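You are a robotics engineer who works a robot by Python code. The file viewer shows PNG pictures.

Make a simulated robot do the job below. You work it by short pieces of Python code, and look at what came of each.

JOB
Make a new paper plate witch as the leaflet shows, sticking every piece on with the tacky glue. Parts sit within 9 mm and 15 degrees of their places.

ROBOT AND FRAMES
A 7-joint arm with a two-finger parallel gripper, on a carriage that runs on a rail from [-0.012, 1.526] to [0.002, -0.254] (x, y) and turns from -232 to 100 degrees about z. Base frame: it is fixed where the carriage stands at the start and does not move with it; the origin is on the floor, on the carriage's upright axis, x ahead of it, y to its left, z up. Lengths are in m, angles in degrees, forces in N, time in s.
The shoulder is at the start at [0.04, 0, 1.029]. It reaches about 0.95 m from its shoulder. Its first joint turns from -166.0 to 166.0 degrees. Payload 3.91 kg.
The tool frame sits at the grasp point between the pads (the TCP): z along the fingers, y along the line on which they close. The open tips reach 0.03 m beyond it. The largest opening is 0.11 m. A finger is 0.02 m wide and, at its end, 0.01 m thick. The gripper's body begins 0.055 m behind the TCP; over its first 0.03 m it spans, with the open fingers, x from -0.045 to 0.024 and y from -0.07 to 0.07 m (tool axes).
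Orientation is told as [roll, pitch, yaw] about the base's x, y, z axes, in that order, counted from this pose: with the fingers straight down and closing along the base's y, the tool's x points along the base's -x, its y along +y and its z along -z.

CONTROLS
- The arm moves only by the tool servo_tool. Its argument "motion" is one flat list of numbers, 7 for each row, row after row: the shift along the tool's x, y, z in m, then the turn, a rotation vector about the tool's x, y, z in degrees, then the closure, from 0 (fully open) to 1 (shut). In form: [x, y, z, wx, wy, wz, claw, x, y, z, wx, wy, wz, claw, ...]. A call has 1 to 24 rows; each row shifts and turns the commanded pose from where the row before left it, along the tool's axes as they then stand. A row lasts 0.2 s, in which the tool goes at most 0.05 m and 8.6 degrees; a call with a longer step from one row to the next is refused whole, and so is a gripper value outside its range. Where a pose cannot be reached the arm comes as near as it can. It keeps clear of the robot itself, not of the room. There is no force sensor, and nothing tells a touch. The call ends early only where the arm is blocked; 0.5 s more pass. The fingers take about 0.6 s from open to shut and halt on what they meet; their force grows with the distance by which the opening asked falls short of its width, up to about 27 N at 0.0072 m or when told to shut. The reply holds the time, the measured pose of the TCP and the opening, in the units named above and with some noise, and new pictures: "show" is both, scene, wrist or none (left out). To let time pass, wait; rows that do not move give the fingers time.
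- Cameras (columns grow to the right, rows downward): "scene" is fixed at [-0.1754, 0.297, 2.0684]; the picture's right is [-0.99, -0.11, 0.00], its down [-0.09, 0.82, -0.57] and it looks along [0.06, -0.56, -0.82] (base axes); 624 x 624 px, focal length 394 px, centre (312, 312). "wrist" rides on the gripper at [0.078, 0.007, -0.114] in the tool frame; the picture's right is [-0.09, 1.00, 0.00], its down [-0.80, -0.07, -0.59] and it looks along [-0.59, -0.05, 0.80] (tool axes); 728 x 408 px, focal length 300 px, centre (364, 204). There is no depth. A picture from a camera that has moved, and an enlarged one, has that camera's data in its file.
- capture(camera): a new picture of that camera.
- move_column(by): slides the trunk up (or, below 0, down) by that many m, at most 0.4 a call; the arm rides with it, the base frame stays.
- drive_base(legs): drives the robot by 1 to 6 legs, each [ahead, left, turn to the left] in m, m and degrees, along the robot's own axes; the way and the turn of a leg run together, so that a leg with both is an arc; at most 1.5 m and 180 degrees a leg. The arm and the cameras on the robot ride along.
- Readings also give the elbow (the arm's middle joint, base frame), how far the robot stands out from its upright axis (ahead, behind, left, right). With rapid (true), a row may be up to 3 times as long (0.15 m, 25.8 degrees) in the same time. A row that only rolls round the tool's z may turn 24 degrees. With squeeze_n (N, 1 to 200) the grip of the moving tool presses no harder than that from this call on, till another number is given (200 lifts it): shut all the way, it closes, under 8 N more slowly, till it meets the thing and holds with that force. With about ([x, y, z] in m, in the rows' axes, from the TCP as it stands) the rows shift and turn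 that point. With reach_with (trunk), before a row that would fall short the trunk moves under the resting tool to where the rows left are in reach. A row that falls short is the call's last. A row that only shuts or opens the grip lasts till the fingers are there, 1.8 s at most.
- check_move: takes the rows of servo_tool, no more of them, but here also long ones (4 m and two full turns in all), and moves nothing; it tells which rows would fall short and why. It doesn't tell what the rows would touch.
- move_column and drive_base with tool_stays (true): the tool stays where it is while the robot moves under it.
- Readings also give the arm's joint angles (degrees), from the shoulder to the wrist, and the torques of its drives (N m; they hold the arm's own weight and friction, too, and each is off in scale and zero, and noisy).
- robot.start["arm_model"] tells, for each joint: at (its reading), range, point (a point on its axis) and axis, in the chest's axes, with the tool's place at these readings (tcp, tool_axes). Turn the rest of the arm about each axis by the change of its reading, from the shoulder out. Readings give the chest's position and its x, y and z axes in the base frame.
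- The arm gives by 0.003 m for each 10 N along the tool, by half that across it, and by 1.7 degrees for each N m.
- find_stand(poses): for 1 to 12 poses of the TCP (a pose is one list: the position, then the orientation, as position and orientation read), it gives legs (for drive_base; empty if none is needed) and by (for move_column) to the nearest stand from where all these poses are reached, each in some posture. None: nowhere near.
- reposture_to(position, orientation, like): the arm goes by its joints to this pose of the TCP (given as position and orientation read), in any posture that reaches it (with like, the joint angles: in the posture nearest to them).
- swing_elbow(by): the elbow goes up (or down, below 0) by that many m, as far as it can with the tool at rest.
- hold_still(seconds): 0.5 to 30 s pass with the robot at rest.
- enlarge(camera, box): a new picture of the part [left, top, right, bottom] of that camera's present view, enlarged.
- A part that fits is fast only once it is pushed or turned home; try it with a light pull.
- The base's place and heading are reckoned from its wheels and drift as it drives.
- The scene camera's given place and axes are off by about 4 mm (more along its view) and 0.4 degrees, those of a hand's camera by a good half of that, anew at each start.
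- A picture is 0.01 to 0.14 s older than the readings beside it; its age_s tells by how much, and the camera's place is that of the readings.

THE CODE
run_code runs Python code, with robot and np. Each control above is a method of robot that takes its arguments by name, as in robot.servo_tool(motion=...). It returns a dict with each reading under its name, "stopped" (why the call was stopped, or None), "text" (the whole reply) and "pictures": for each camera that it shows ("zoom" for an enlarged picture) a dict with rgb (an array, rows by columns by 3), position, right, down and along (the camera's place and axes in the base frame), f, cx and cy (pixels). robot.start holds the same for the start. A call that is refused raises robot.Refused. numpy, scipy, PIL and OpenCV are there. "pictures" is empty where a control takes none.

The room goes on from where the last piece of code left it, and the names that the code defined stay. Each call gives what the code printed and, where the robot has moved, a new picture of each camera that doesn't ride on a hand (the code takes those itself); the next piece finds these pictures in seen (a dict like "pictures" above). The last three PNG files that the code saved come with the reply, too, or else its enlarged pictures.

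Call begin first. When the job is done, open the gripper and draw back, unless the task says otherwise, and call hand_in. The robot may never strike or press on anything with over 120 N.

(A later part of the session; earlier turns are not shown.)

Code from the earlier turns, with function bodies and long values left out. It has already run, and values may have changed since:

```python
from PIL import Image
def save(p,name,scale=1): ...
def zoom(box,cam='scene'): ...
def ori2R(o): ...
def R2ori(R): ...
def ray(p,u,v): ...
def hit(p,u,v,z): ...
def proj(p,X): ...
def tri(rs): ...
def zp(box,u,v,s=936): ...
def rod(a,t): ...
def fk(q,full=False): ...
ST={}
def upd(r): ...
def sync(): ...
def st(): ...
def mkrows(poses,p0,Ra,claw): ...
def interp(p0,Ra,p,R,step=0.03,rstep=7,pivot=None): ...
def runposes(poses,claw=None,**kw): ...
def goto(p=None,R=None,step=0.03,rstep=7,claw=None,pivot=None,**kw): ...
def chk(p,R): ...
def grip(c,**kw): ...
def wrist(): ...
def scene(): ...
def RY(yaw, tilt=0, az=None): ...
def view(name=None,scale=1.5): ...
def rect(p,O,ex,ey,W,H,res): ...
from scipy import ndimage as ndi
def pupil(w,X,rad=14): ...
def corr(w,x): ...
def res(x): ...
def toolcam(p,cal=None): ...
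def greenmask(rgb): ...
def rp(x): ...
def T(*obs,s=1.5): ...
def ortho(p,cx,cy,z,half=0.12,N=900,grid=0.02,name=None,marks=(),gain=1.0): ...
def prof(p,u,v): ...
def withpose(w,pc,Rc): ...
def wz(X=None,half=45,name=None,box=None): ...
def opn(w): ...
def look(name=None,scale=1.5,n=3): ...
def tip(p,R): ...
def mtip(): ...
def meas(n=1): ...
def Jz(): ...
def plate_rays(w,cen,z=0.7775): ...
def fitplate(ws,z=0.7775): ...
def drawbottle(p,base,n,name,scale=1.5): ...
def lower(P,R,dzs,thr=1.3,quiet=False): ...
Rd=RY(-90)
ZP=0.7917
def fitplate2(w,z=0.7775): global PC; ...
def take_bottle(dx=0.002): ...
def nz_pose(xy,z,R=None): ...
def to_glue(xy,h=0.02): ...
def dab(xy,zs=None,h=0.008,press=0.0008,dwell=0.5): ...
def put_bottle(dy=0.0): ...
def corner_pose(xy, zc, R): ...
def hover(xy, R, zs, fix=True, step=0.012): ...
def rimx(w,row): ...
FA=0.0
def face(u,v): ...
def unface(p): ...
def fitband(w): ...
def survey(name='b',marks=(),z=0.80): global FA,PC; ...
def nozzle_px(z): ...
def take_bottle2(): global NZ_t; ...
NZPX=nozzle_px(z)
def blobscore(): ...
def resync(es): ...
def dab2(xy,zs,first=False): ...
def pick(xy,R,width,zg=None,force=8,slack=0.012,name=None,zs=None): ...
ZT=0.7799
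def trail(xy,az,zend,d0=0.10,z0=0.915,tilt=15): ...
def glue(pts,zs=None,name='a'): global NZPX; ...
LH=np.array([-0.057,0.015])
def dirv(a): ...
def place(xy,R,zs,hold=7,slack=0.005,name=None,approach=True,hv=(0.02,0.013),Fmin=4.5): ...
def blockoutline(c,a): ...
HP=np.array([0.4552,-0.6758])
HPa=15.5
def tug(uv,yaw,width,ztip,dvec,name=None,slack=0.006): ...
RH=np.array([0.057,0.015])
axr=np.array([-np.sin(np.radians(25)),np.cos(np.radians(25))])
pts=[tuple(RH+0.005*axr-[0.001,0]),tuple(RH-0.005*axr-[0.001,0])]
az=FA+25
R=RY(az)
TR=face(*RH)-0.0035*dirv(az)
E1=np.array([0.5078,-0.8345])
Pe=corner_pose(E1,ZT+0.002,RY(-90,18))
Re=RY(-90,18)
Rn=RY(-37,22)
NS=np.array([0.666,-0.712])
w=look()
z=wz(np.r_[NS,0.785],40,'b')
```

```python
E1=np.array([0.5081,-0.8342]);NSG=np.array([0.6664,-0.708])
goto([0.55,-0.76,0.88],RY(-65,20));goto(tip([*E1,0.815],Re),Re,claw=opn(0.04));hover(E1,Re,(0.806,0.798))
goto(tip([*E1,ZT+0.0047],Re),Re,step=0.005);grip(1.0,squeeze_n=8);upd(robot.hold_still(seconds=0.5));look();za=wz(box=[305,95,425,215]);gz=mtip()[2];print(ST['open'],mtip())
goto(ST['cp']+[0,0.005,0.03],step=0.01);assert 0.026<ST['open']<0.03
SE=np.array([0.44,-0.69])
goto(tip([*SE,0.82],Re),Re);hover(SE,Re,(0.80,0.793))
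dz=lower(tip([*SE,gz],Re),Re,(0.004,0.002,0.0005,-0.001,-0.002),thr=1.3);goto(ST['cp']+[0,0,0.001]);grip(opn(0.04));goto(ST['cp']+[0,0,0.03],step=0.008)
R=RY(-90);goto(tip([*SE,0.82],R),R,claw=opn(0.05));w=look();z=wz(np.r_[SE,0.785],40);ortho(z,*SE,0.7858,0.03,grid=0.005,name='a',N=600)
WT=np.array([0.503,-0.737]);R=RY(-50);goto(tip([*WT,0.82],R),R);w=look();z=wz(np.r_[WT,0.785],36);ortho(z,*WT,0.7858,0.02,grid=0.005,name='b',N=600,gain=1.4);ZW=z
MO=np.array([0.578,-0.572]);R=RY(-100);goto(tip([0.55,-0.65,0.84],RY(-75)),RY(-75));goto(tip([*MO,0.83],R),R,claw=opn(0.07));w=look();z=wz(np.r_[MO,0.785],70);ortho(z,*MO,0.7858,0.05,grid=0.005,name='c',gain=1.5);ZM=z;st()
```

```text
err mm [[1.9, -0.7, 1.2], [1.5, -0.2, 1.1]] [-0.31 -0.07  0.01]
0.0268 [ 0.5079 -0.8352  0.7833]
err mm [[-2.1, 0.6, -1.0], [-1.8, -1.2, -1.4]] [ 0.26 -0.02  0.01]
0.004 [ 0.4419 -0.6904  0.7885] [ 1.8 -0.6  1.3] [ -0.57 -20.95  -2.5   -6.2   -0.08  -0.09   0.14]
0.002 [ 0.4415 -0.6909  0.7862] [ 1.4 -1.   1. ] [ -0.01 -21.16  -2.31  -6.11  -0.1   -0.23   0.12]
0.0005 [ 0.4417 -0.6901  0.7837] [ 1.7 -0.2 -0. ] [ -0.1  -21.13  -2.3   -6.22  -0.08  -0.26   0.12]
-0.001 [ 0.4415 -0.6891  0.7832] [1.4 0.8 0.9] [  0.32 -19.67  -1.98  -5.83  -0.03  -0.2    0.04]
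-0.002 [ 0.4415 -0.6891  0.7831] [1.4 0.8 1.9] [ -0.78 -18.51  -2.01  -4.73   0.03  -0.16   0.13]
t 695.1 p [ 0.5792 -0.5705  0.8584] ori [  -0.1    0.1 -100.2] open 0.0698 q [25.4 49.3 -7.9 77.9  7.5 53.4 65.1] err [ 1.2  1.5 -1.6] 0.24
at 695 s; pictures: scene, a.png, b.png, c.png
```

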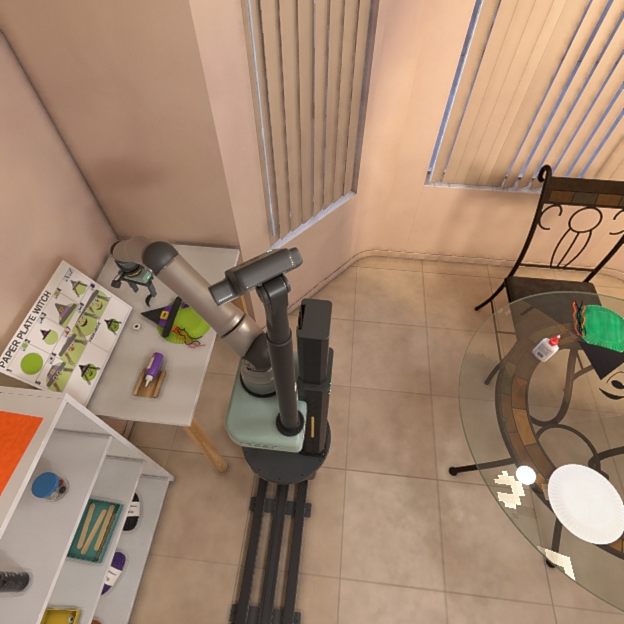

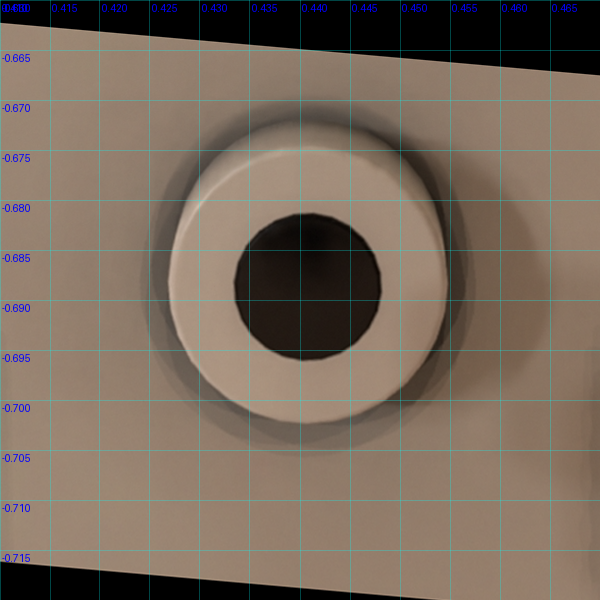

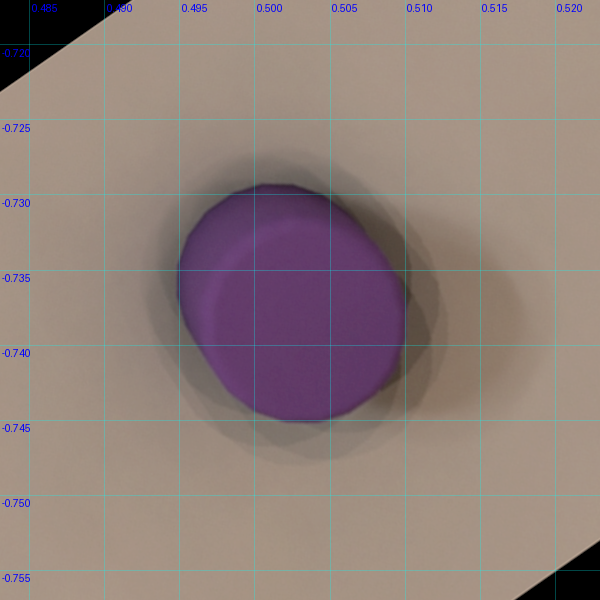

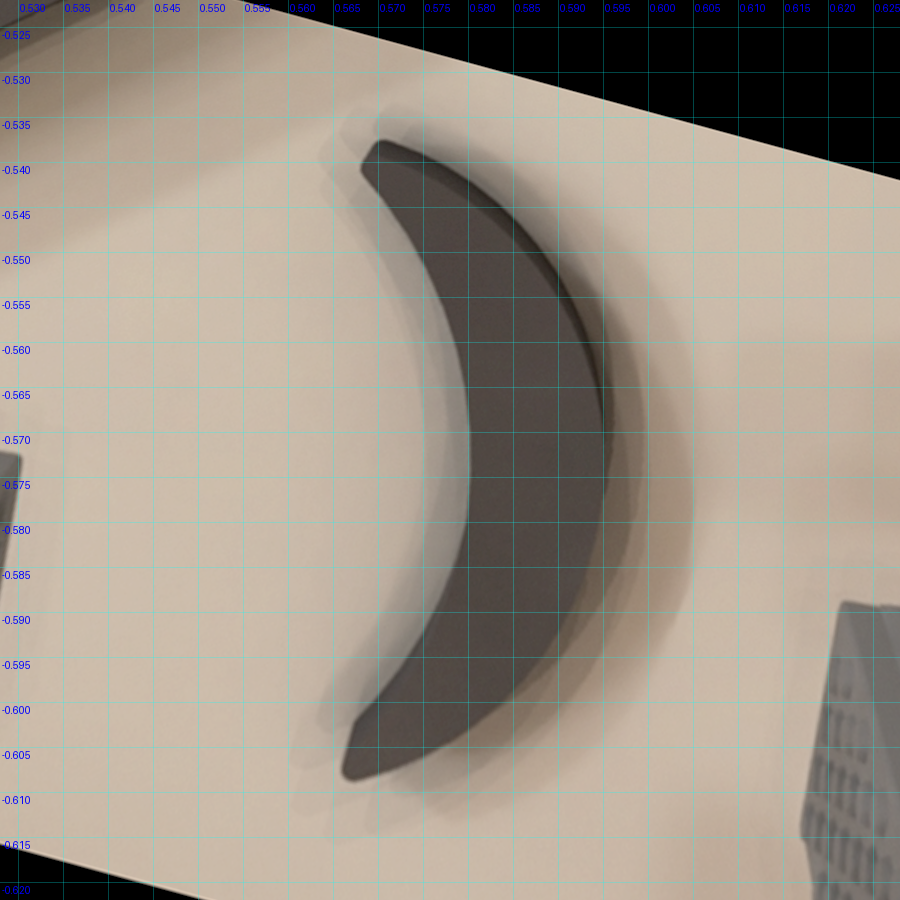

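```python
SE=np.array([0.4408,-0.6887]);WT=np.array([0.5032,-0.7384]);MO=np.array([0.5877,-0.575])
goto([0.50,-0.57,0.89],RY(-40))
tug(tuple(RH-0.0015*axr),25,0.021,ZP+0.008,(0.004,0),'b')
from scipy.spatial import cKDTree
def poly(P,n=40): P=np.array(P);return np.vstack([a+(b-a)*np.linspace(0,1,n)[:,None] for a,b in zip(P[:-1],P[1:])])
def circ(c,r): t=np.linspace(0,2*np.pi,120);return np.array(c)+r*np.c_[np.cos(t),np.sin(t)]
OB={'brim':poly([(-0.09,0.036),(0.09,0.036)],300),'hl':poly(blockoutline(LH,25)),'hr':poly(blockoutline(RH,-25)),'el':circ((-0.0198,0.0166),0.014),'er':circ((0.0198,0.0166),0.014),
 'nose':poly([(0,0),(0.0135,-0.031),(-0.0135,-0.031),(0,0)]),'mouth':poly([(0.034,-0.034),(0.02,-0.043),(0,-0.047),(-0.02,-0.043),(-0.034,-0.034)])}
def clear(c,r,th,obs,slack=0.002,off=0):
    e=dirv(th);f=np.array([-e[1],e[0]]);P=np.vstack([OB[k] for k in obs])-np.array(c);a=abs(P@e);b=abs(P@f-off)
    da=abs(a-(r+(0.01+slack)/2))-(0.01+slack)/2;db=b-0.01
    return (np.hypot(np.maximum(da,0),np.maximum(db,0))+np.minimum(np.maximum(da,db),0)).min()
for nm,c,r,obs in [('eye1',(-0.0198,0.0166),0.014,['brim','hl','hr']),('eye2',(0.0198,0.0166),0.014,['brim','hl','hr','el']),('wart',(0.0285,-0.0169),0.007,list(OB))]:
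    res=sorted([(round(clear(c,r,th,obs,off=off)*1000,1),th,off) for th in range(-90,90,3) for off in (-0.005,-0.0025,0,0.0025,0.005)])[::-1];print(nm,res[:6])
```

```text
err mm [[-1.0, 0.9, 1.4], [-0.2, 1.7, 0.5]] [-0.04  0.1  -0.1 ]
open 0.0214 0.0214 hand moved [ 6.  -0.6  0.1] plate moved [ 6.  -0.5] slip [0.3 0.1] t 705.6
eye1 [(np.float64(2.6), 27, -0.005), (np.float64(2.1), 30, -0.005), (np.float64(1.7), 24, -0.005), (np.float64(1.1), 33, -0.005), (np.float64(0.9), 21, -0.005), (np.float64(0.7), 27, -0.0025)]
eye2 [(np.float64(-1.1), -27, 0), (np.float64(-1.3), -9, -0.005), (np.float64(-1.3), -12, -0.005), (np.float64(-1.3), -36, -0.0025), (np.float64(-1.5), -24, 0), (np.float64(-1.5), -30, 0)]
wart [(np.float64(1.1), -15, 0.005), (np.float64(1.0), -12, 0.005), (np.float64(0.8), -24, 0.0025), (np.float64(0.7), -9, 0.005), (np.float64(0.6), -21, 0.0025), (np.float64(0.6), -33, 0)]
at 710 s; pictures: scene, b.png
```

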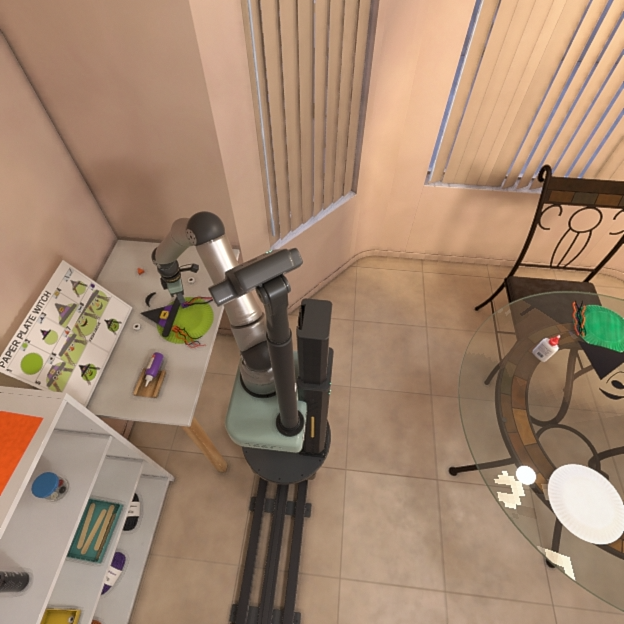

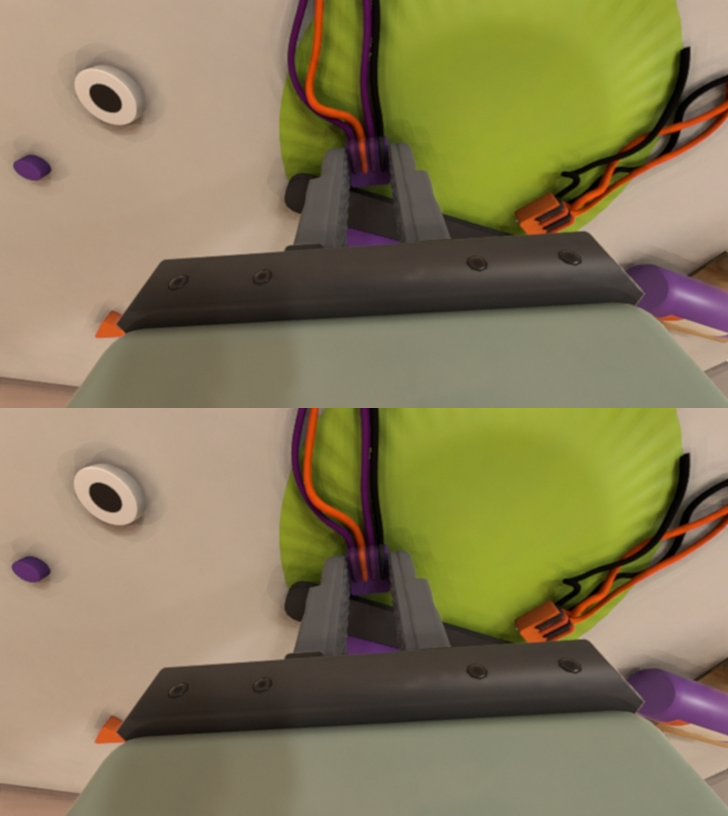

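```python
_put=put_bottle
def put_bottle(dy=None):
    return _put(float(np.clip((NZPX[1]-105)*0.00012,-0.003,0.003)))
def find_pupil(xy,z=0.7858):
    w=look();zz=wz(np.r_[xy,z],36);N=400;half=0.016
    im=rect(zz,[*xy,z],[1,0,0],[0,1,0],N,N,2*half/N).astype(float).mean(2);m=im<(im.min()+np.percentile(im,70))/2
    lab,n=ndi.label(m);l=lab[N//2,N//2];assert l>0;cy,cx=ndi.center_of_mass(lab==l);r=np.sqrt((lab==l).sum()/np.pi)*2*half/N
    return np.array(xy)+np.array([cx+.5-N/2,N/2-cy-.5])*2*half/N,r
EL=np.array([-0.0198,0.0166]);ER=np.array([0.0198,0.0166])
w=survey(None)
pts=[tuple(EL+[0,0.005]),tuple(EL-[0,0.005])]
glue(pts);w=survey('b',z=0.7915,marks=pts)
E2=np.array([0.5829,-0.4412]);goto(tip([*E2,0.83],Rd),Rd,claw=opn(0.04));E2,r=find_pupil(E2);print(E2,r)
zb=pick(E2,Rd,0.028,zg=ZT+0.004,force=6,name='c',zs=(0.802,0.794))
```

```text
plate (array([ 0.4081, -0.4976,  0.1101]), 43, np.float64(9e-05)) FA 0.19 band top v 0.0908 15
nozzle px 355.0 90.0 [ 0.0618 -0.0003  0.0864] [ 0.4522 -0.1982  0.8064] open 0.0376
dab [-0.0198  0.0216] t 727.4 [ 0.5 -0.5 -0.8] [(0.003, 1280, np.float64(0.1), np.float64(-0.0))]
dab [-0.0198  0.0116] t 730.0 [-0.9 -0.7  0.5] [(0.003, 1173, np.float64(1.2), np.float64(-0.0))]
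plate (array([ 0.4094, -0.4972,  0.1101]), 42, np.float64(9e-05)) FA 0.23 band top v 0.0907 15
[ 0.5836 -0.441 ] 0.007358970234231943
err mm [[-0.1, -0.1, -1.2], [0.3, -0.7, -0.6]] [0.22 0.05 0.19]
grasp [ 0.5839 -0.4404  0.7842] open 0.0265 t 747.3
open 0.0265
at 748 s; pictures: scene, a.png, b.png, c.png
```

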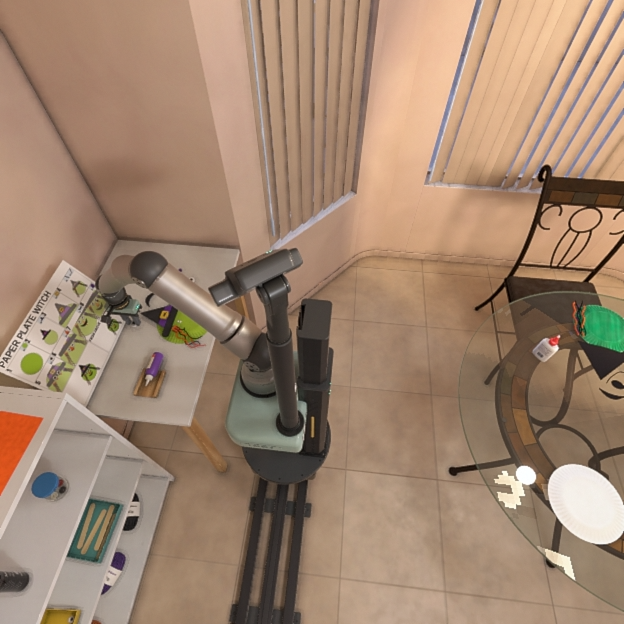

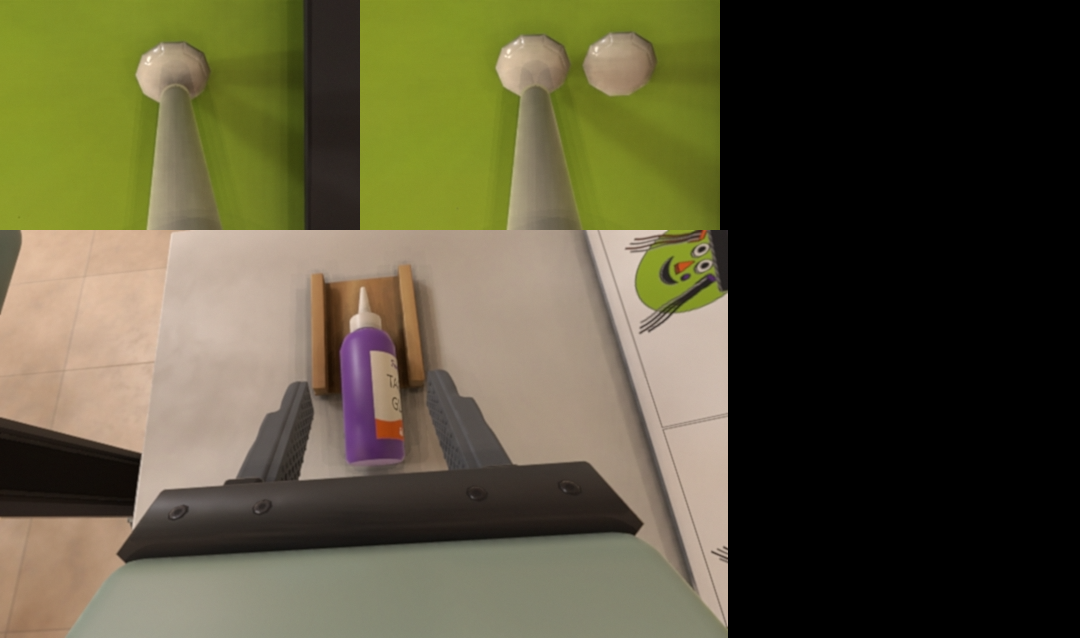

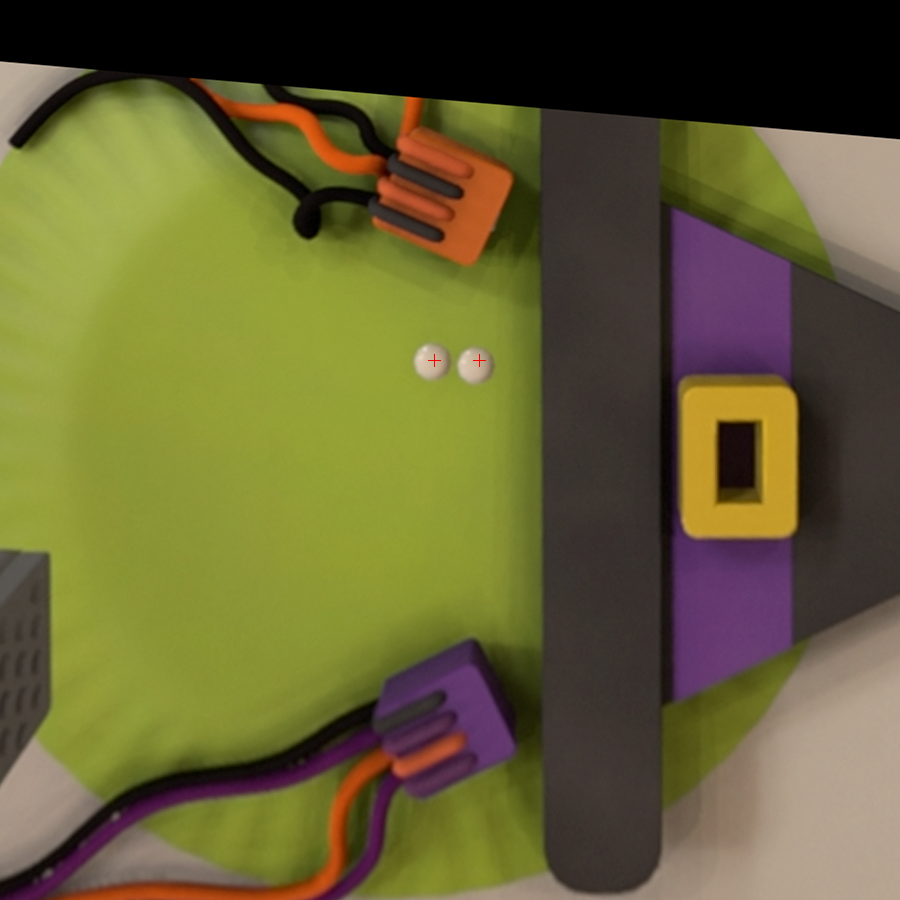

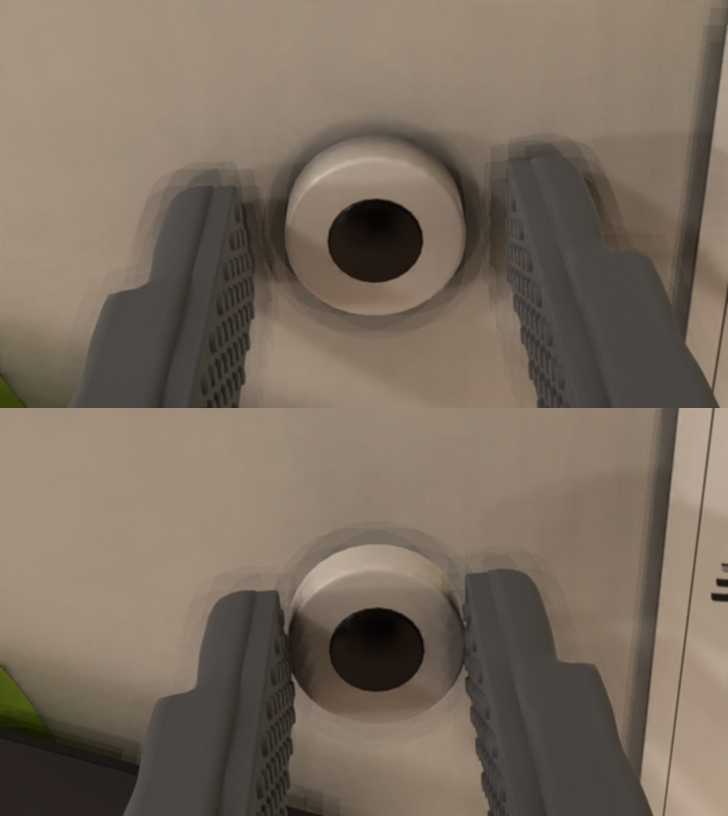

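```python
def press_top(xy,R,ztop,hold=7,Fmin=4.5):
    goto(tip([*xy,ztop+0.008],R),R,step=0.006);grip(opn(0.002),squeeze_n=200)
    goto(tip([*xy,ztop+0.004],R),R,step=0.005);meas();t0=ST['tau'].copy();J=Jz()[:,2]
    for dz in (0.0015,0,-0.001,-0.002,-0.003,-0.004,-0.005):
        goto(tip([*xy,ztop+dz],R),R,step=0.002);meas();d=(ST['tau']-t0)[1:4];F=-(d@J[1:4])/(J[1:4]@J[1:4])
        print('  press',dz,mtip()[2].round(4),'F',round(F,1),'t',ST['t'])
        if F>Fmin or (F>2.5 and mtip()[2]-(ztop+dz)>0.003): break
    upd(robot.hold_still(seconds=hold))
    goto(tip([*xy,ztop+0.012],R),R,step=0.004);goto(tip([*xy,ztop+0.03],R),R,step=0.01,claw=opn(0.05))
def set_high(xy,R,zrel,name=None,slack=0.006):
    goto(tip([*(ST['cp']+0.03*ST['cR'][:,2])[:2],0.83],ST['cR']),step=0.02);goto(tip([*xy,0.83],R),R,rstep=7,step=0.03)
    hover(xy,R,(zrel+0.016,zrel+0.008))
    goto(tip([*xy,zrel+0.003],R),R,step=0.004);meas();t0=ST['tau'].copy();J=Jz()[:,2];z1=mtip()[2]
    goto(tip([*xy,zrel],R),R,step=0.002);look();d=(ST['tau']-t0)[1:4];F=-(d@J[1:4])/(J[1:4]@J[1:4]);print('release at',unface(mtip()).round(4),z1.round(4),mtip()[2].round(4),'F',round(F,1),'t',ST['t'])
    if F>2: goto(tip([*xy,zrel+0.0015],R),R)
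    za=wz(box=[305,95,425,215]);o=ST['open'];grip(opn(o+slack));upd(robot.hold_still(seconds=0.5));look();zb=wz(box=[305,95,425,215]);print('open',o,ST['open'])
    if name: Image.fromarray(np.vstack([za['rgb'],zb['rgb']])).save(name+'.png')
    assert ST['open']>o+slack-0.0015
PC=np.array([0.4088,-0.4974]);R=RY(FA-90)
set_high(face(*EL),R,0.7998,'a')
```

```text
err mm [[2.2, 1.3, 0.5], [1.4, 1.2, -0.9]] [-0.1   0.17 -0.32]
release at [-0.02    0.0164] 0.8034 0.8012 F 0.1 t 753.6
open 0.0265 0.0327
at 755 s; pictures: scene, a.png
```

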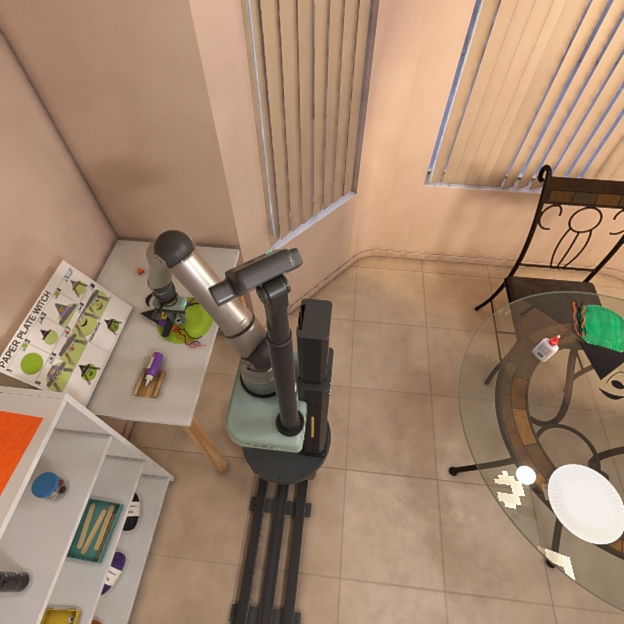

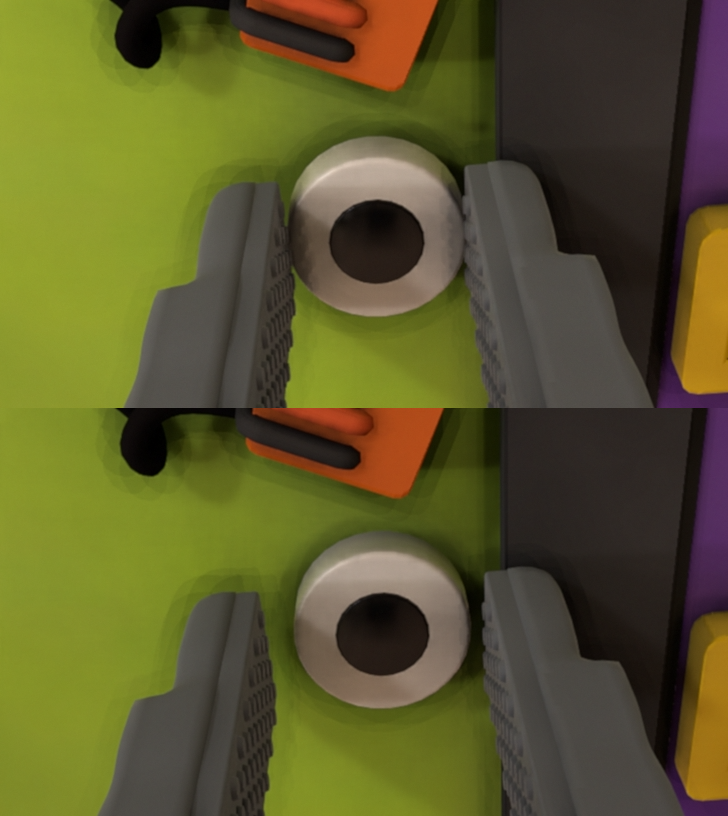

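```python
press_top(face(*EL)+[0.0008,0],R,0.800)
w=survey('b',z=0.7985,marks=[circ(EL,0.014),circ(ER,0.014)]);T_E1=757
```

```text
press 0.0015 0.8023 F 0.3 t 757.3
  press 0 0.8007 F -0.1 t 757.8
  press -0.001 0.8002 F -0.0 t 758.2
  press -0.002 0.8 F 2.7 t 758.6
  press -0.003 0.7999 F 6.7 t 759.0
plate (array([ 0.4093, -0.496 ,  0.1097]), 43, np.float64(0.0001)) FA 0.15 band top v 0.0905 15
at 769 s; pictures: scene, b.png
```

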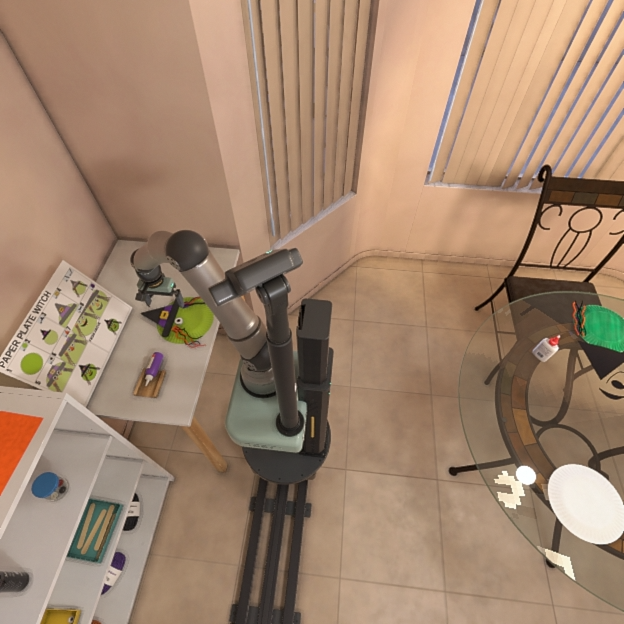

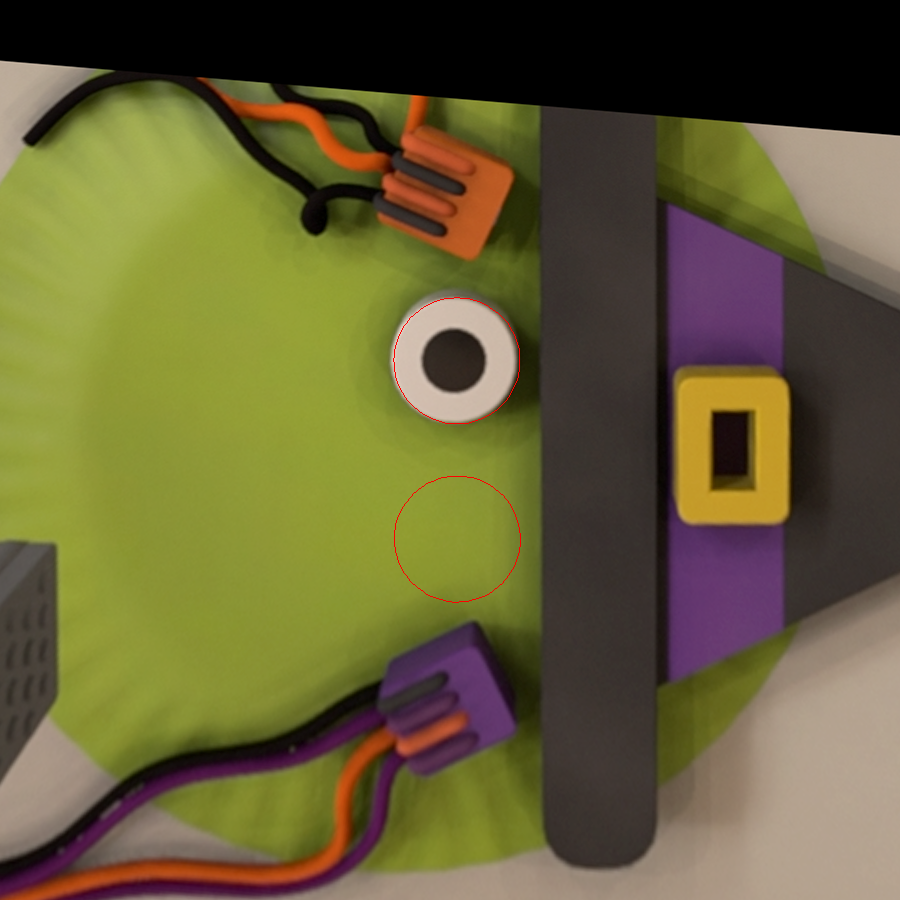

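```python
pts=[tuple(ER+[0,0.005]),tuple(ER-[0,0.005])]
glue(pts);w=survey('b',z=0.7915,marks=pts)
goto(tip([*SE,0.83],Rd),Rd,claw=opn(0.04));SE,r=find_pupil(SE);print(SE,r)
zb=pick(SE,Rd,0.028,zg=ZT+0.0042,force=6,zs=(0.802,0.794))
assert 0.025<ST['open']<0.029
R=RY(FA-90);set_high(face(*ER),R,0.8005,'c')
```

```text
nozzle px 357.6 113.0 [ 0.0599 -0.0002  0.0835] [ 0.4494 -0.201   0.8064] open 0.0373
dab [0.0198 0.0216] t 783.6 [-1.  -0.7  0.4] [(0.003, 1344, np.float64(-1.1), np.float64(0.4))]
dab [0.0198 0.0116] t 786.1 [-0.5 -0.  -0.5] [(0.003, 1202, np.float64(0.5), np.float64(-0.4))]
plate (array([ 0.4095, -0.4968,  0.1097]), 43, np.float64(8e-05)) FA 0.21 band top v 0.0905 15
[ 0.4406 -0.6895] 0.007369205823588345
err mm [[1.2, 0.1, 0.6], [0.7, 0.3, 0.9]] [-0.05 -0.1  -0.01]
grasp [ 0.4407 -0.6885  0.7832] open 0.0268 t 803.9
open 0.0268
err mm [[0.7, 0.5, 0.2], [0.0, 0.4, -0.3]] [ 0.38 -0.14  0.42]
release at [0.0206 0.0165] 0.8035 0.7999 F 0.0 t 810.1
open 0.0268 0.0327
at 811 s; pictures: scene, a.png, b.png, c.png
```

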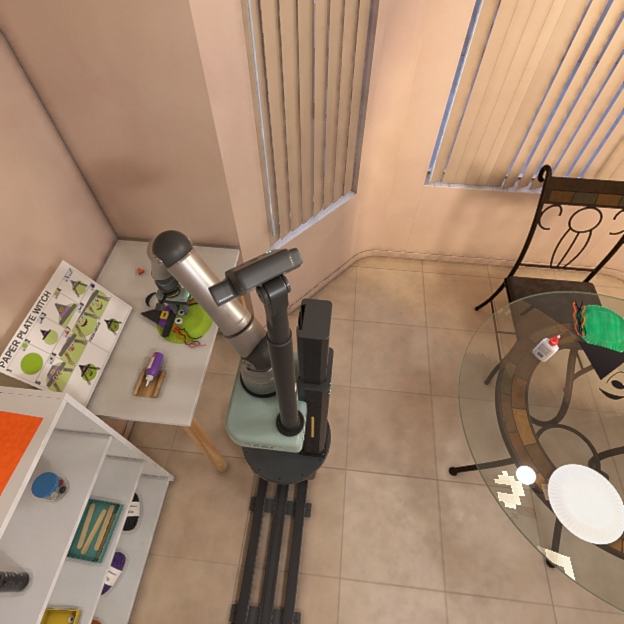

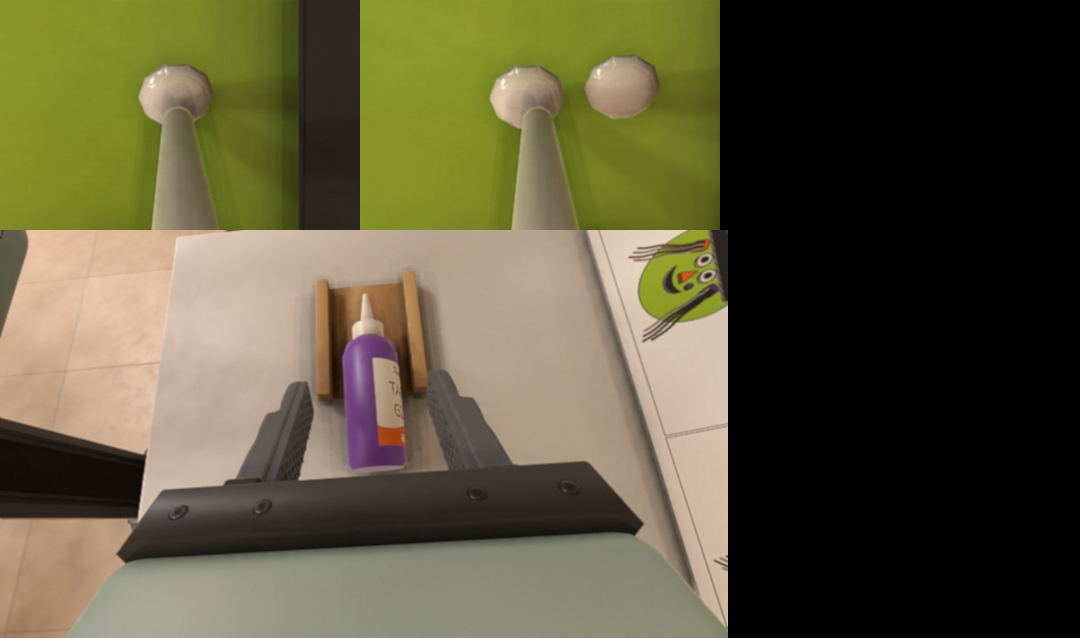

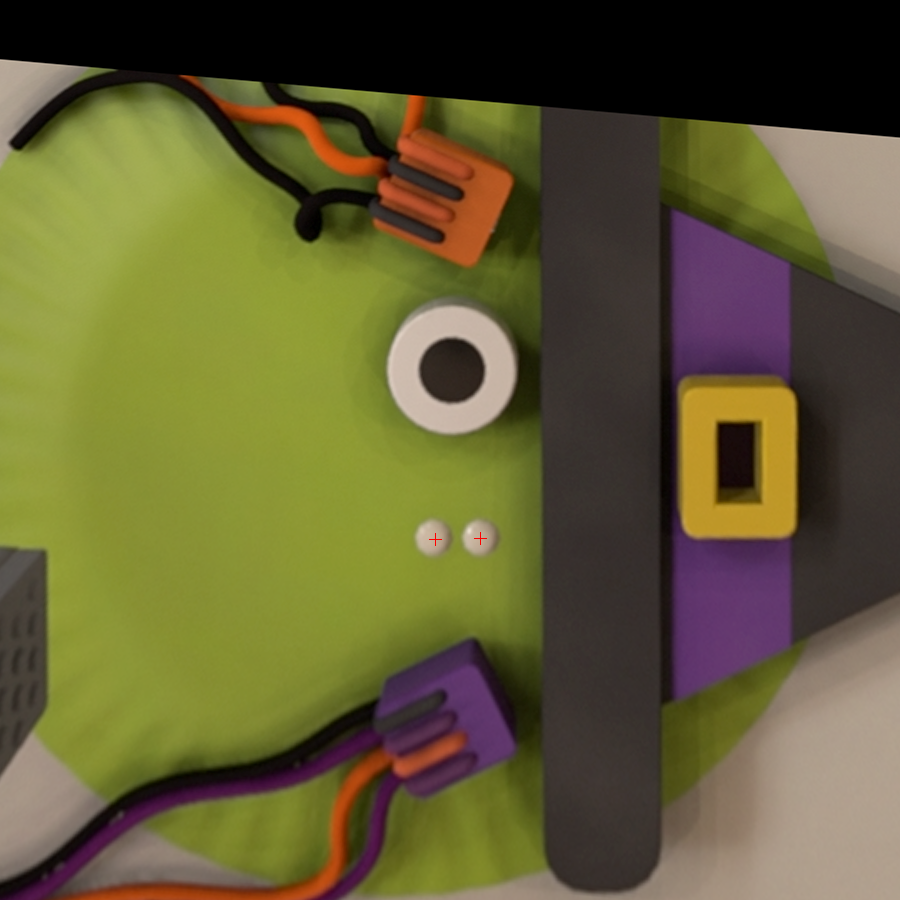

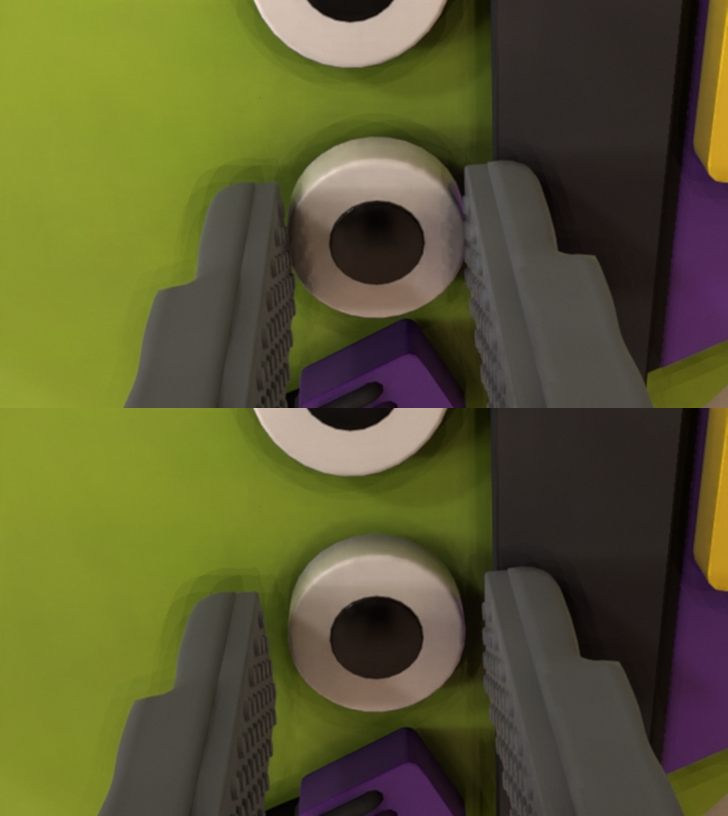

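```python
press_top(face(*ER),R,0.7995)
w=survey('a',z=0.7985,marks=[circ(EL,0.014),circ(ER,0.014)])
upd(robot.hold_still(seconds=30))
def nudge(uv,duv,ztip,yaw=-90,name=None):
    R=RY(FA+yaw);a=face(*uv);b=face(*(np.array(uv)+duv))
    goto(tip([*a,0.84],R),R,claw=opn(0.002),squeeze_n=200,rstep=8);hover(a,R,(0.82,0.81))
    goto(tip([*a,ztip],R),R,step=0.005);wa=look();pa=mtip()
    goto(tip([*b,ztip],R),R,step=0.0012);wb=look();pb=mtip()
    goto(tip([*(b+(a-b)*0.4),ztip],R),R);goto(ST['cp']+[0,0,0.012],step=0.004);goto(ST['cp']+[0,0,0.03],step=0.015)
    print('hand',((pb-pa)*1000).round(1),'z',pa[2].round(4),'t',ST['t'])
p0=PC.copy();nudge((-0.0198,-0.0105),np.array([0,0.0065]),ZP+0.004);w=survey(None);print('plate moved',((PC-p0)*1000).round(1),'eye',unface(find_pupil(face(*EL),0.7985)[0]))
p0=PC.copy();nudge((0.0198,-0.0105),np.array([0,0.0065]),ZP+0.004);w=survey('b',z=0.7985,marks=[circ(EL,0.014),circ(ER,0.014)]);print('plate moved',((PC-p0)*1000).round(1),'eye',unface(find_pupil(face(*ER),0.7985)[0]))
```

```text
press 0.0015 0.802 F 0.5 t 813.5
  press 0 0.8001 F 0.2 t 814.0
  press -0.001 0.7997 F 1.6 t 814.4
  press -0.002 0.7996 F 6.0 t 814.7
plate (array([ 0.4086, -0.497 ,  0.1101]), 43, np.float64(0.00012)) FA 0.2 band top v 0.0909 15
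err mm [[-1.2, -0.2, -1.1], [-0.7, -0.8, -0.4]] [-0.12  0.17 -0.19]
hand [ 5.   1.  -0.5] z 0.7964 t 862.2
plate (array([ 0.4119, -0.4966,  0.1101]), 42, np.float64(9e-05)) FA -0.22 band top v 0.0909 15
plate moved [3.3 0.4] eye [-0.02   0.016]
err mm [[-0.7, -0.3, 1.6], [-0.0, -1.6, 1.4]] [-0.2  -0.04 -0.02]
hand [ 6.   0.3 -0.4] z 0.7959 t 870.9
plate (array([ 0.416 , -0.4968,  0.1098]), 44, np.float64(0.0001)) FA 0.18 band top v 0.0905 15
plate moved [ 4.1 -0.2] eye [0.0198 0.0162]
at 872 s; pictures: scene, a.png, b.png
```

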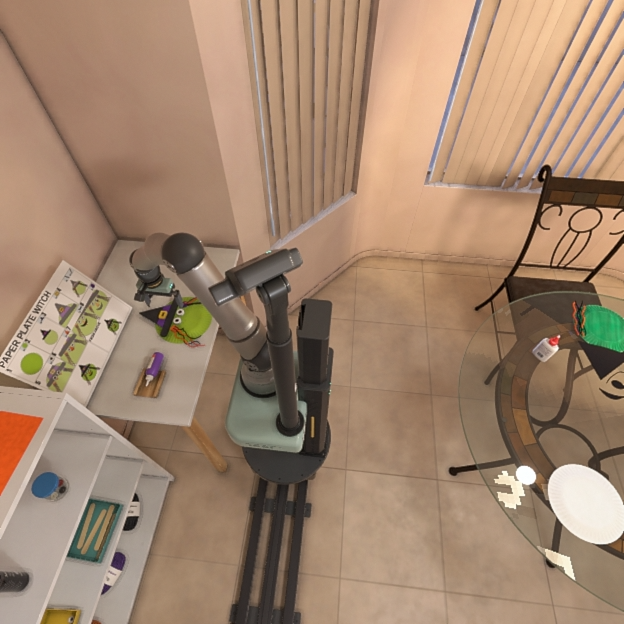

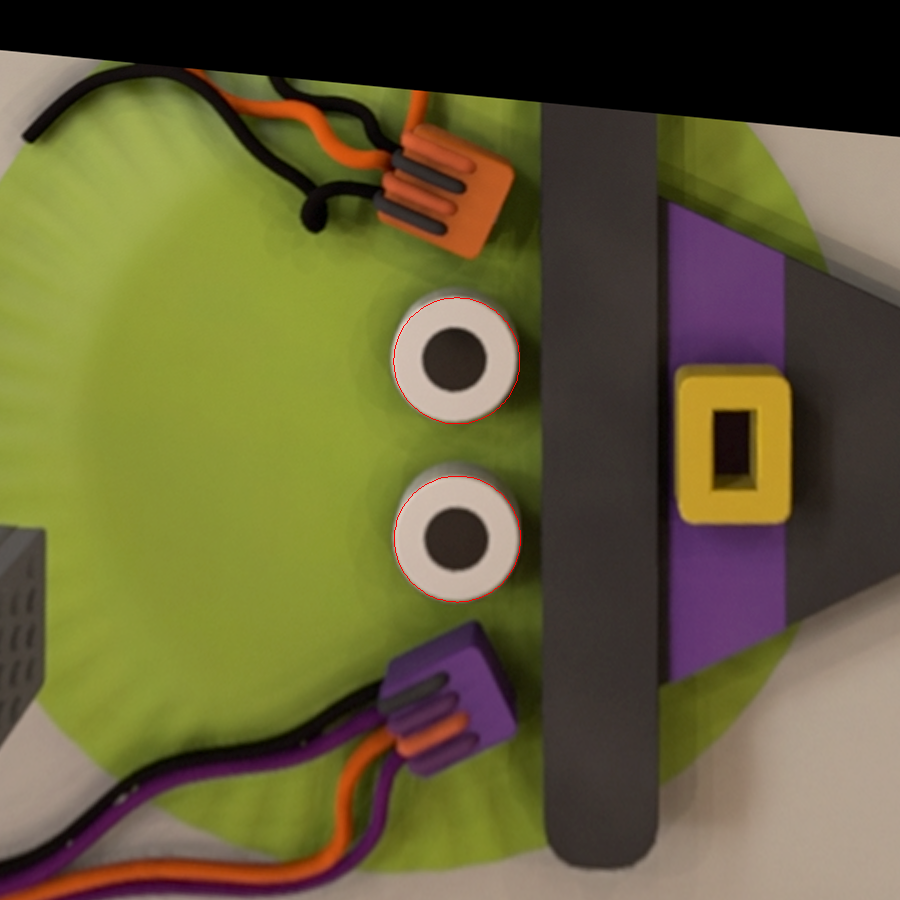

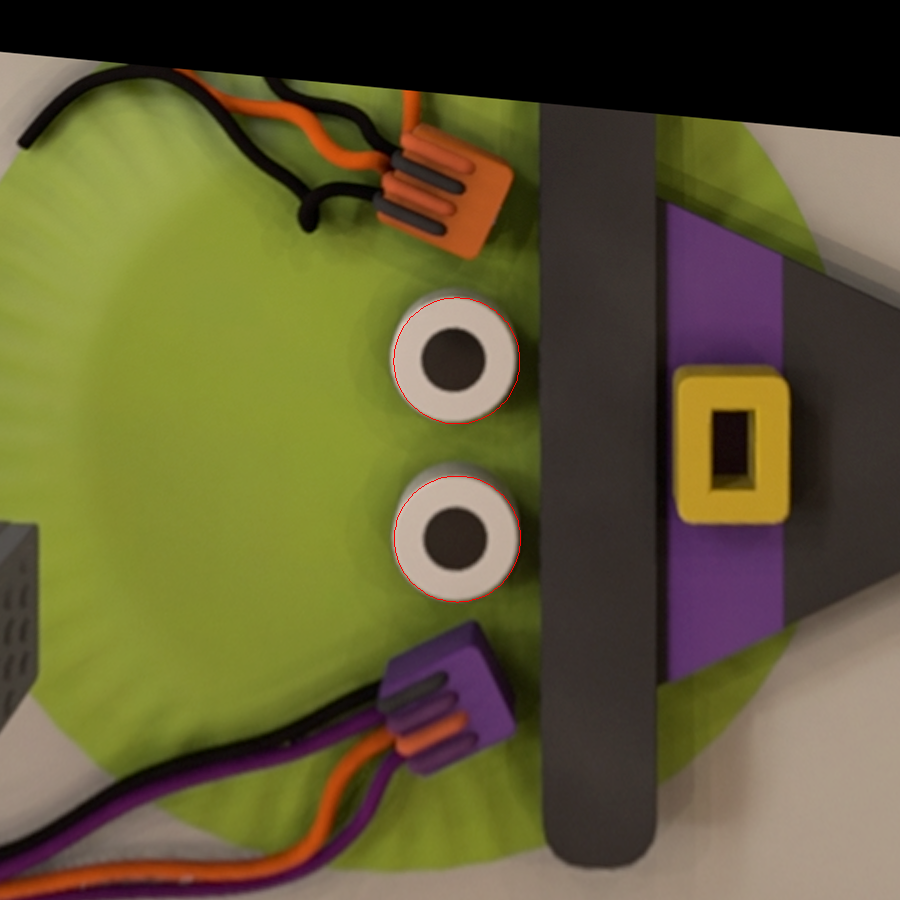

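```python
Rn=RY(-18,22);print(chk(tip([*NSG,ZT+0.006],Rn),Rn))
goto([0.55,-0.62,0.91],RY(-50,10),claw=opn(0.04));goto(tip([*NSG,0.82],Rn),Rn);hover(NSG,Rn,(0.812,0.804))
goto(tip([*NSG,ZT+0.006],Rn),Rn,step=0.005);look();za=wz(box=[305,95,425,215])
grip(1.0,squeeze_n=6);upd(robot.hold_still(seconds=0.5));look();gz=mtip()[2];print(ST['open'],mtip())
goto(ST['cp']+[-0.005,0,0.025],step=0.008);look();zb=wz(box=[305,95,425,215]);print(ST['open'])
Image.fromarray(np.vstack([za['rgb'],zb['rgb']])).save('a.png')
```

```text
every row is in reach
err mm [[-0.3, 0.4, 1.7], [1.2, 0.6, 0.5]] [0.01 0.09 0.01]
0.0236 [ 0.6647 -0.7094  0.7851]
0.0236
at 881 s; pictures: scene, a.png
```

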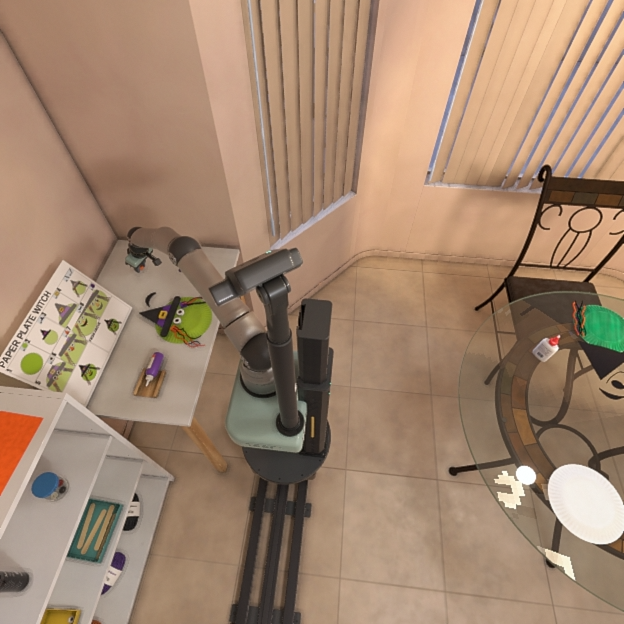

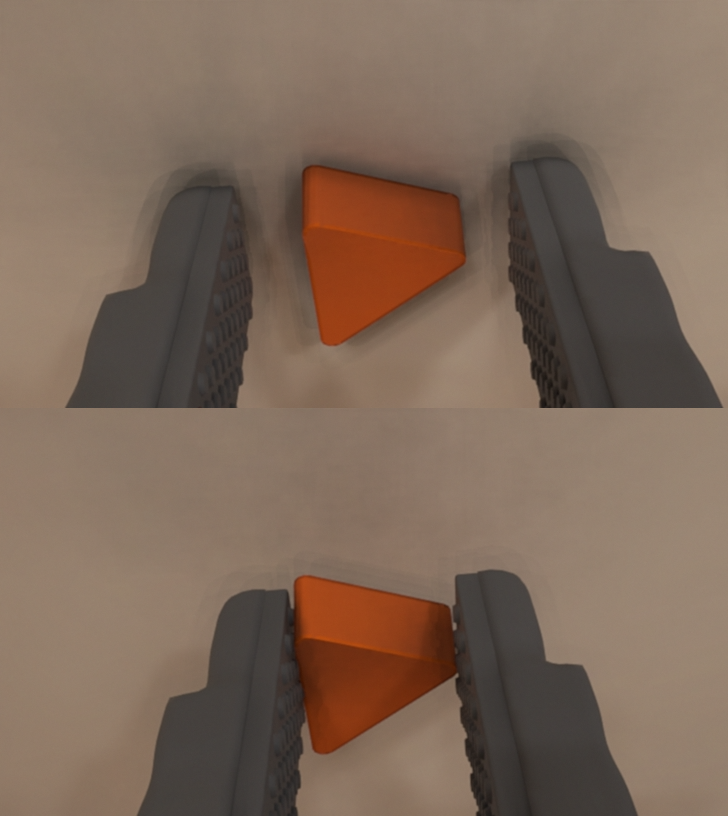

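```python
SN=np.array([0.44,-0.68]);Rn2=RY(23.5,22)
goto(tip([0.62,-0.70,0.84],Rn),Rn,step=0.02);print(chk(tip([*SN,0.82],Rn2),Rn2))
goto(tip([*SN,0.83],Rn2),Rn2,rstep=6);hover(SN,Rn2,(0.803,0.795));st();print(ST['r']['elbow'])
dz=lower(tip([*SN,gz],Rn2),Rn2,(0.004,0.002,0.0005,-0.001,-0.002),thr=1.3);goto(ST['cp']+[0,0,0.001]);grip(opn(0.036));goto(ST['cp']+[0,0,0.03],step=0.008)
R=RY(23.5);goto(tip([*SN,0.82],R),R,claw=opn(0.05));w=look();z=wz(np.r_[SN,0.785],40);ortho(z,*SN,0.7895,0.03,grid=0.005,name='a');st()
```

```text
every row is in reach
err mm [[-1.6, -1.5, -1.9], [-0.7, 0.1, -2.3]] [-0.1  -0.29  0.11]
t 885.8 p [ 0.4289 -0.6842  0.8201] ori [ -0.2 -22.3  23.7] open 0.0236 q [ 79.6  51.9  34.9  94.9  -8.6  35.2 -74. ] err [ 0.5  0.9 -0.6] 0.08
[0.1206, -0.5655, 1.2398]
0.004 [ 0.4409 -0.6788  0.7892] [0.8 1.3 0.1] [  0.44 -21.75   4.89  -5.55   0.24   0.01   0.04]
0.002 [ 0.4398 -0.6791  0.7873] [-0.4  0.9  0.2] [ -0.52 -21.03   4.58  -5.88   0.18  -0.17   0.07]
0.0005 [ 0.4408 -0.679   0.786 ] [0.6 1.  0.4] [  0.09 -21.2    4.8   -5.2    0.2   -0.17   0.05]
-0.001 [ 0.441  -0.6795  0.7838] [ 0.8  0.5 -0.4] [ -0.05 -20.43   4.67  -5.     0.14  -0.15   0.05]
t 892.3 p [ 0.4417 -0.679   0.8499] ori [ 0.1 -0.2 23.6] open 0.0496 q [ 60.1  46.1  19.9  89.1 -19.   48.2 -56.6] err [ 1.7  1.  -0.1] 0.25
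at 892 s; pictures: scene, a.png
```

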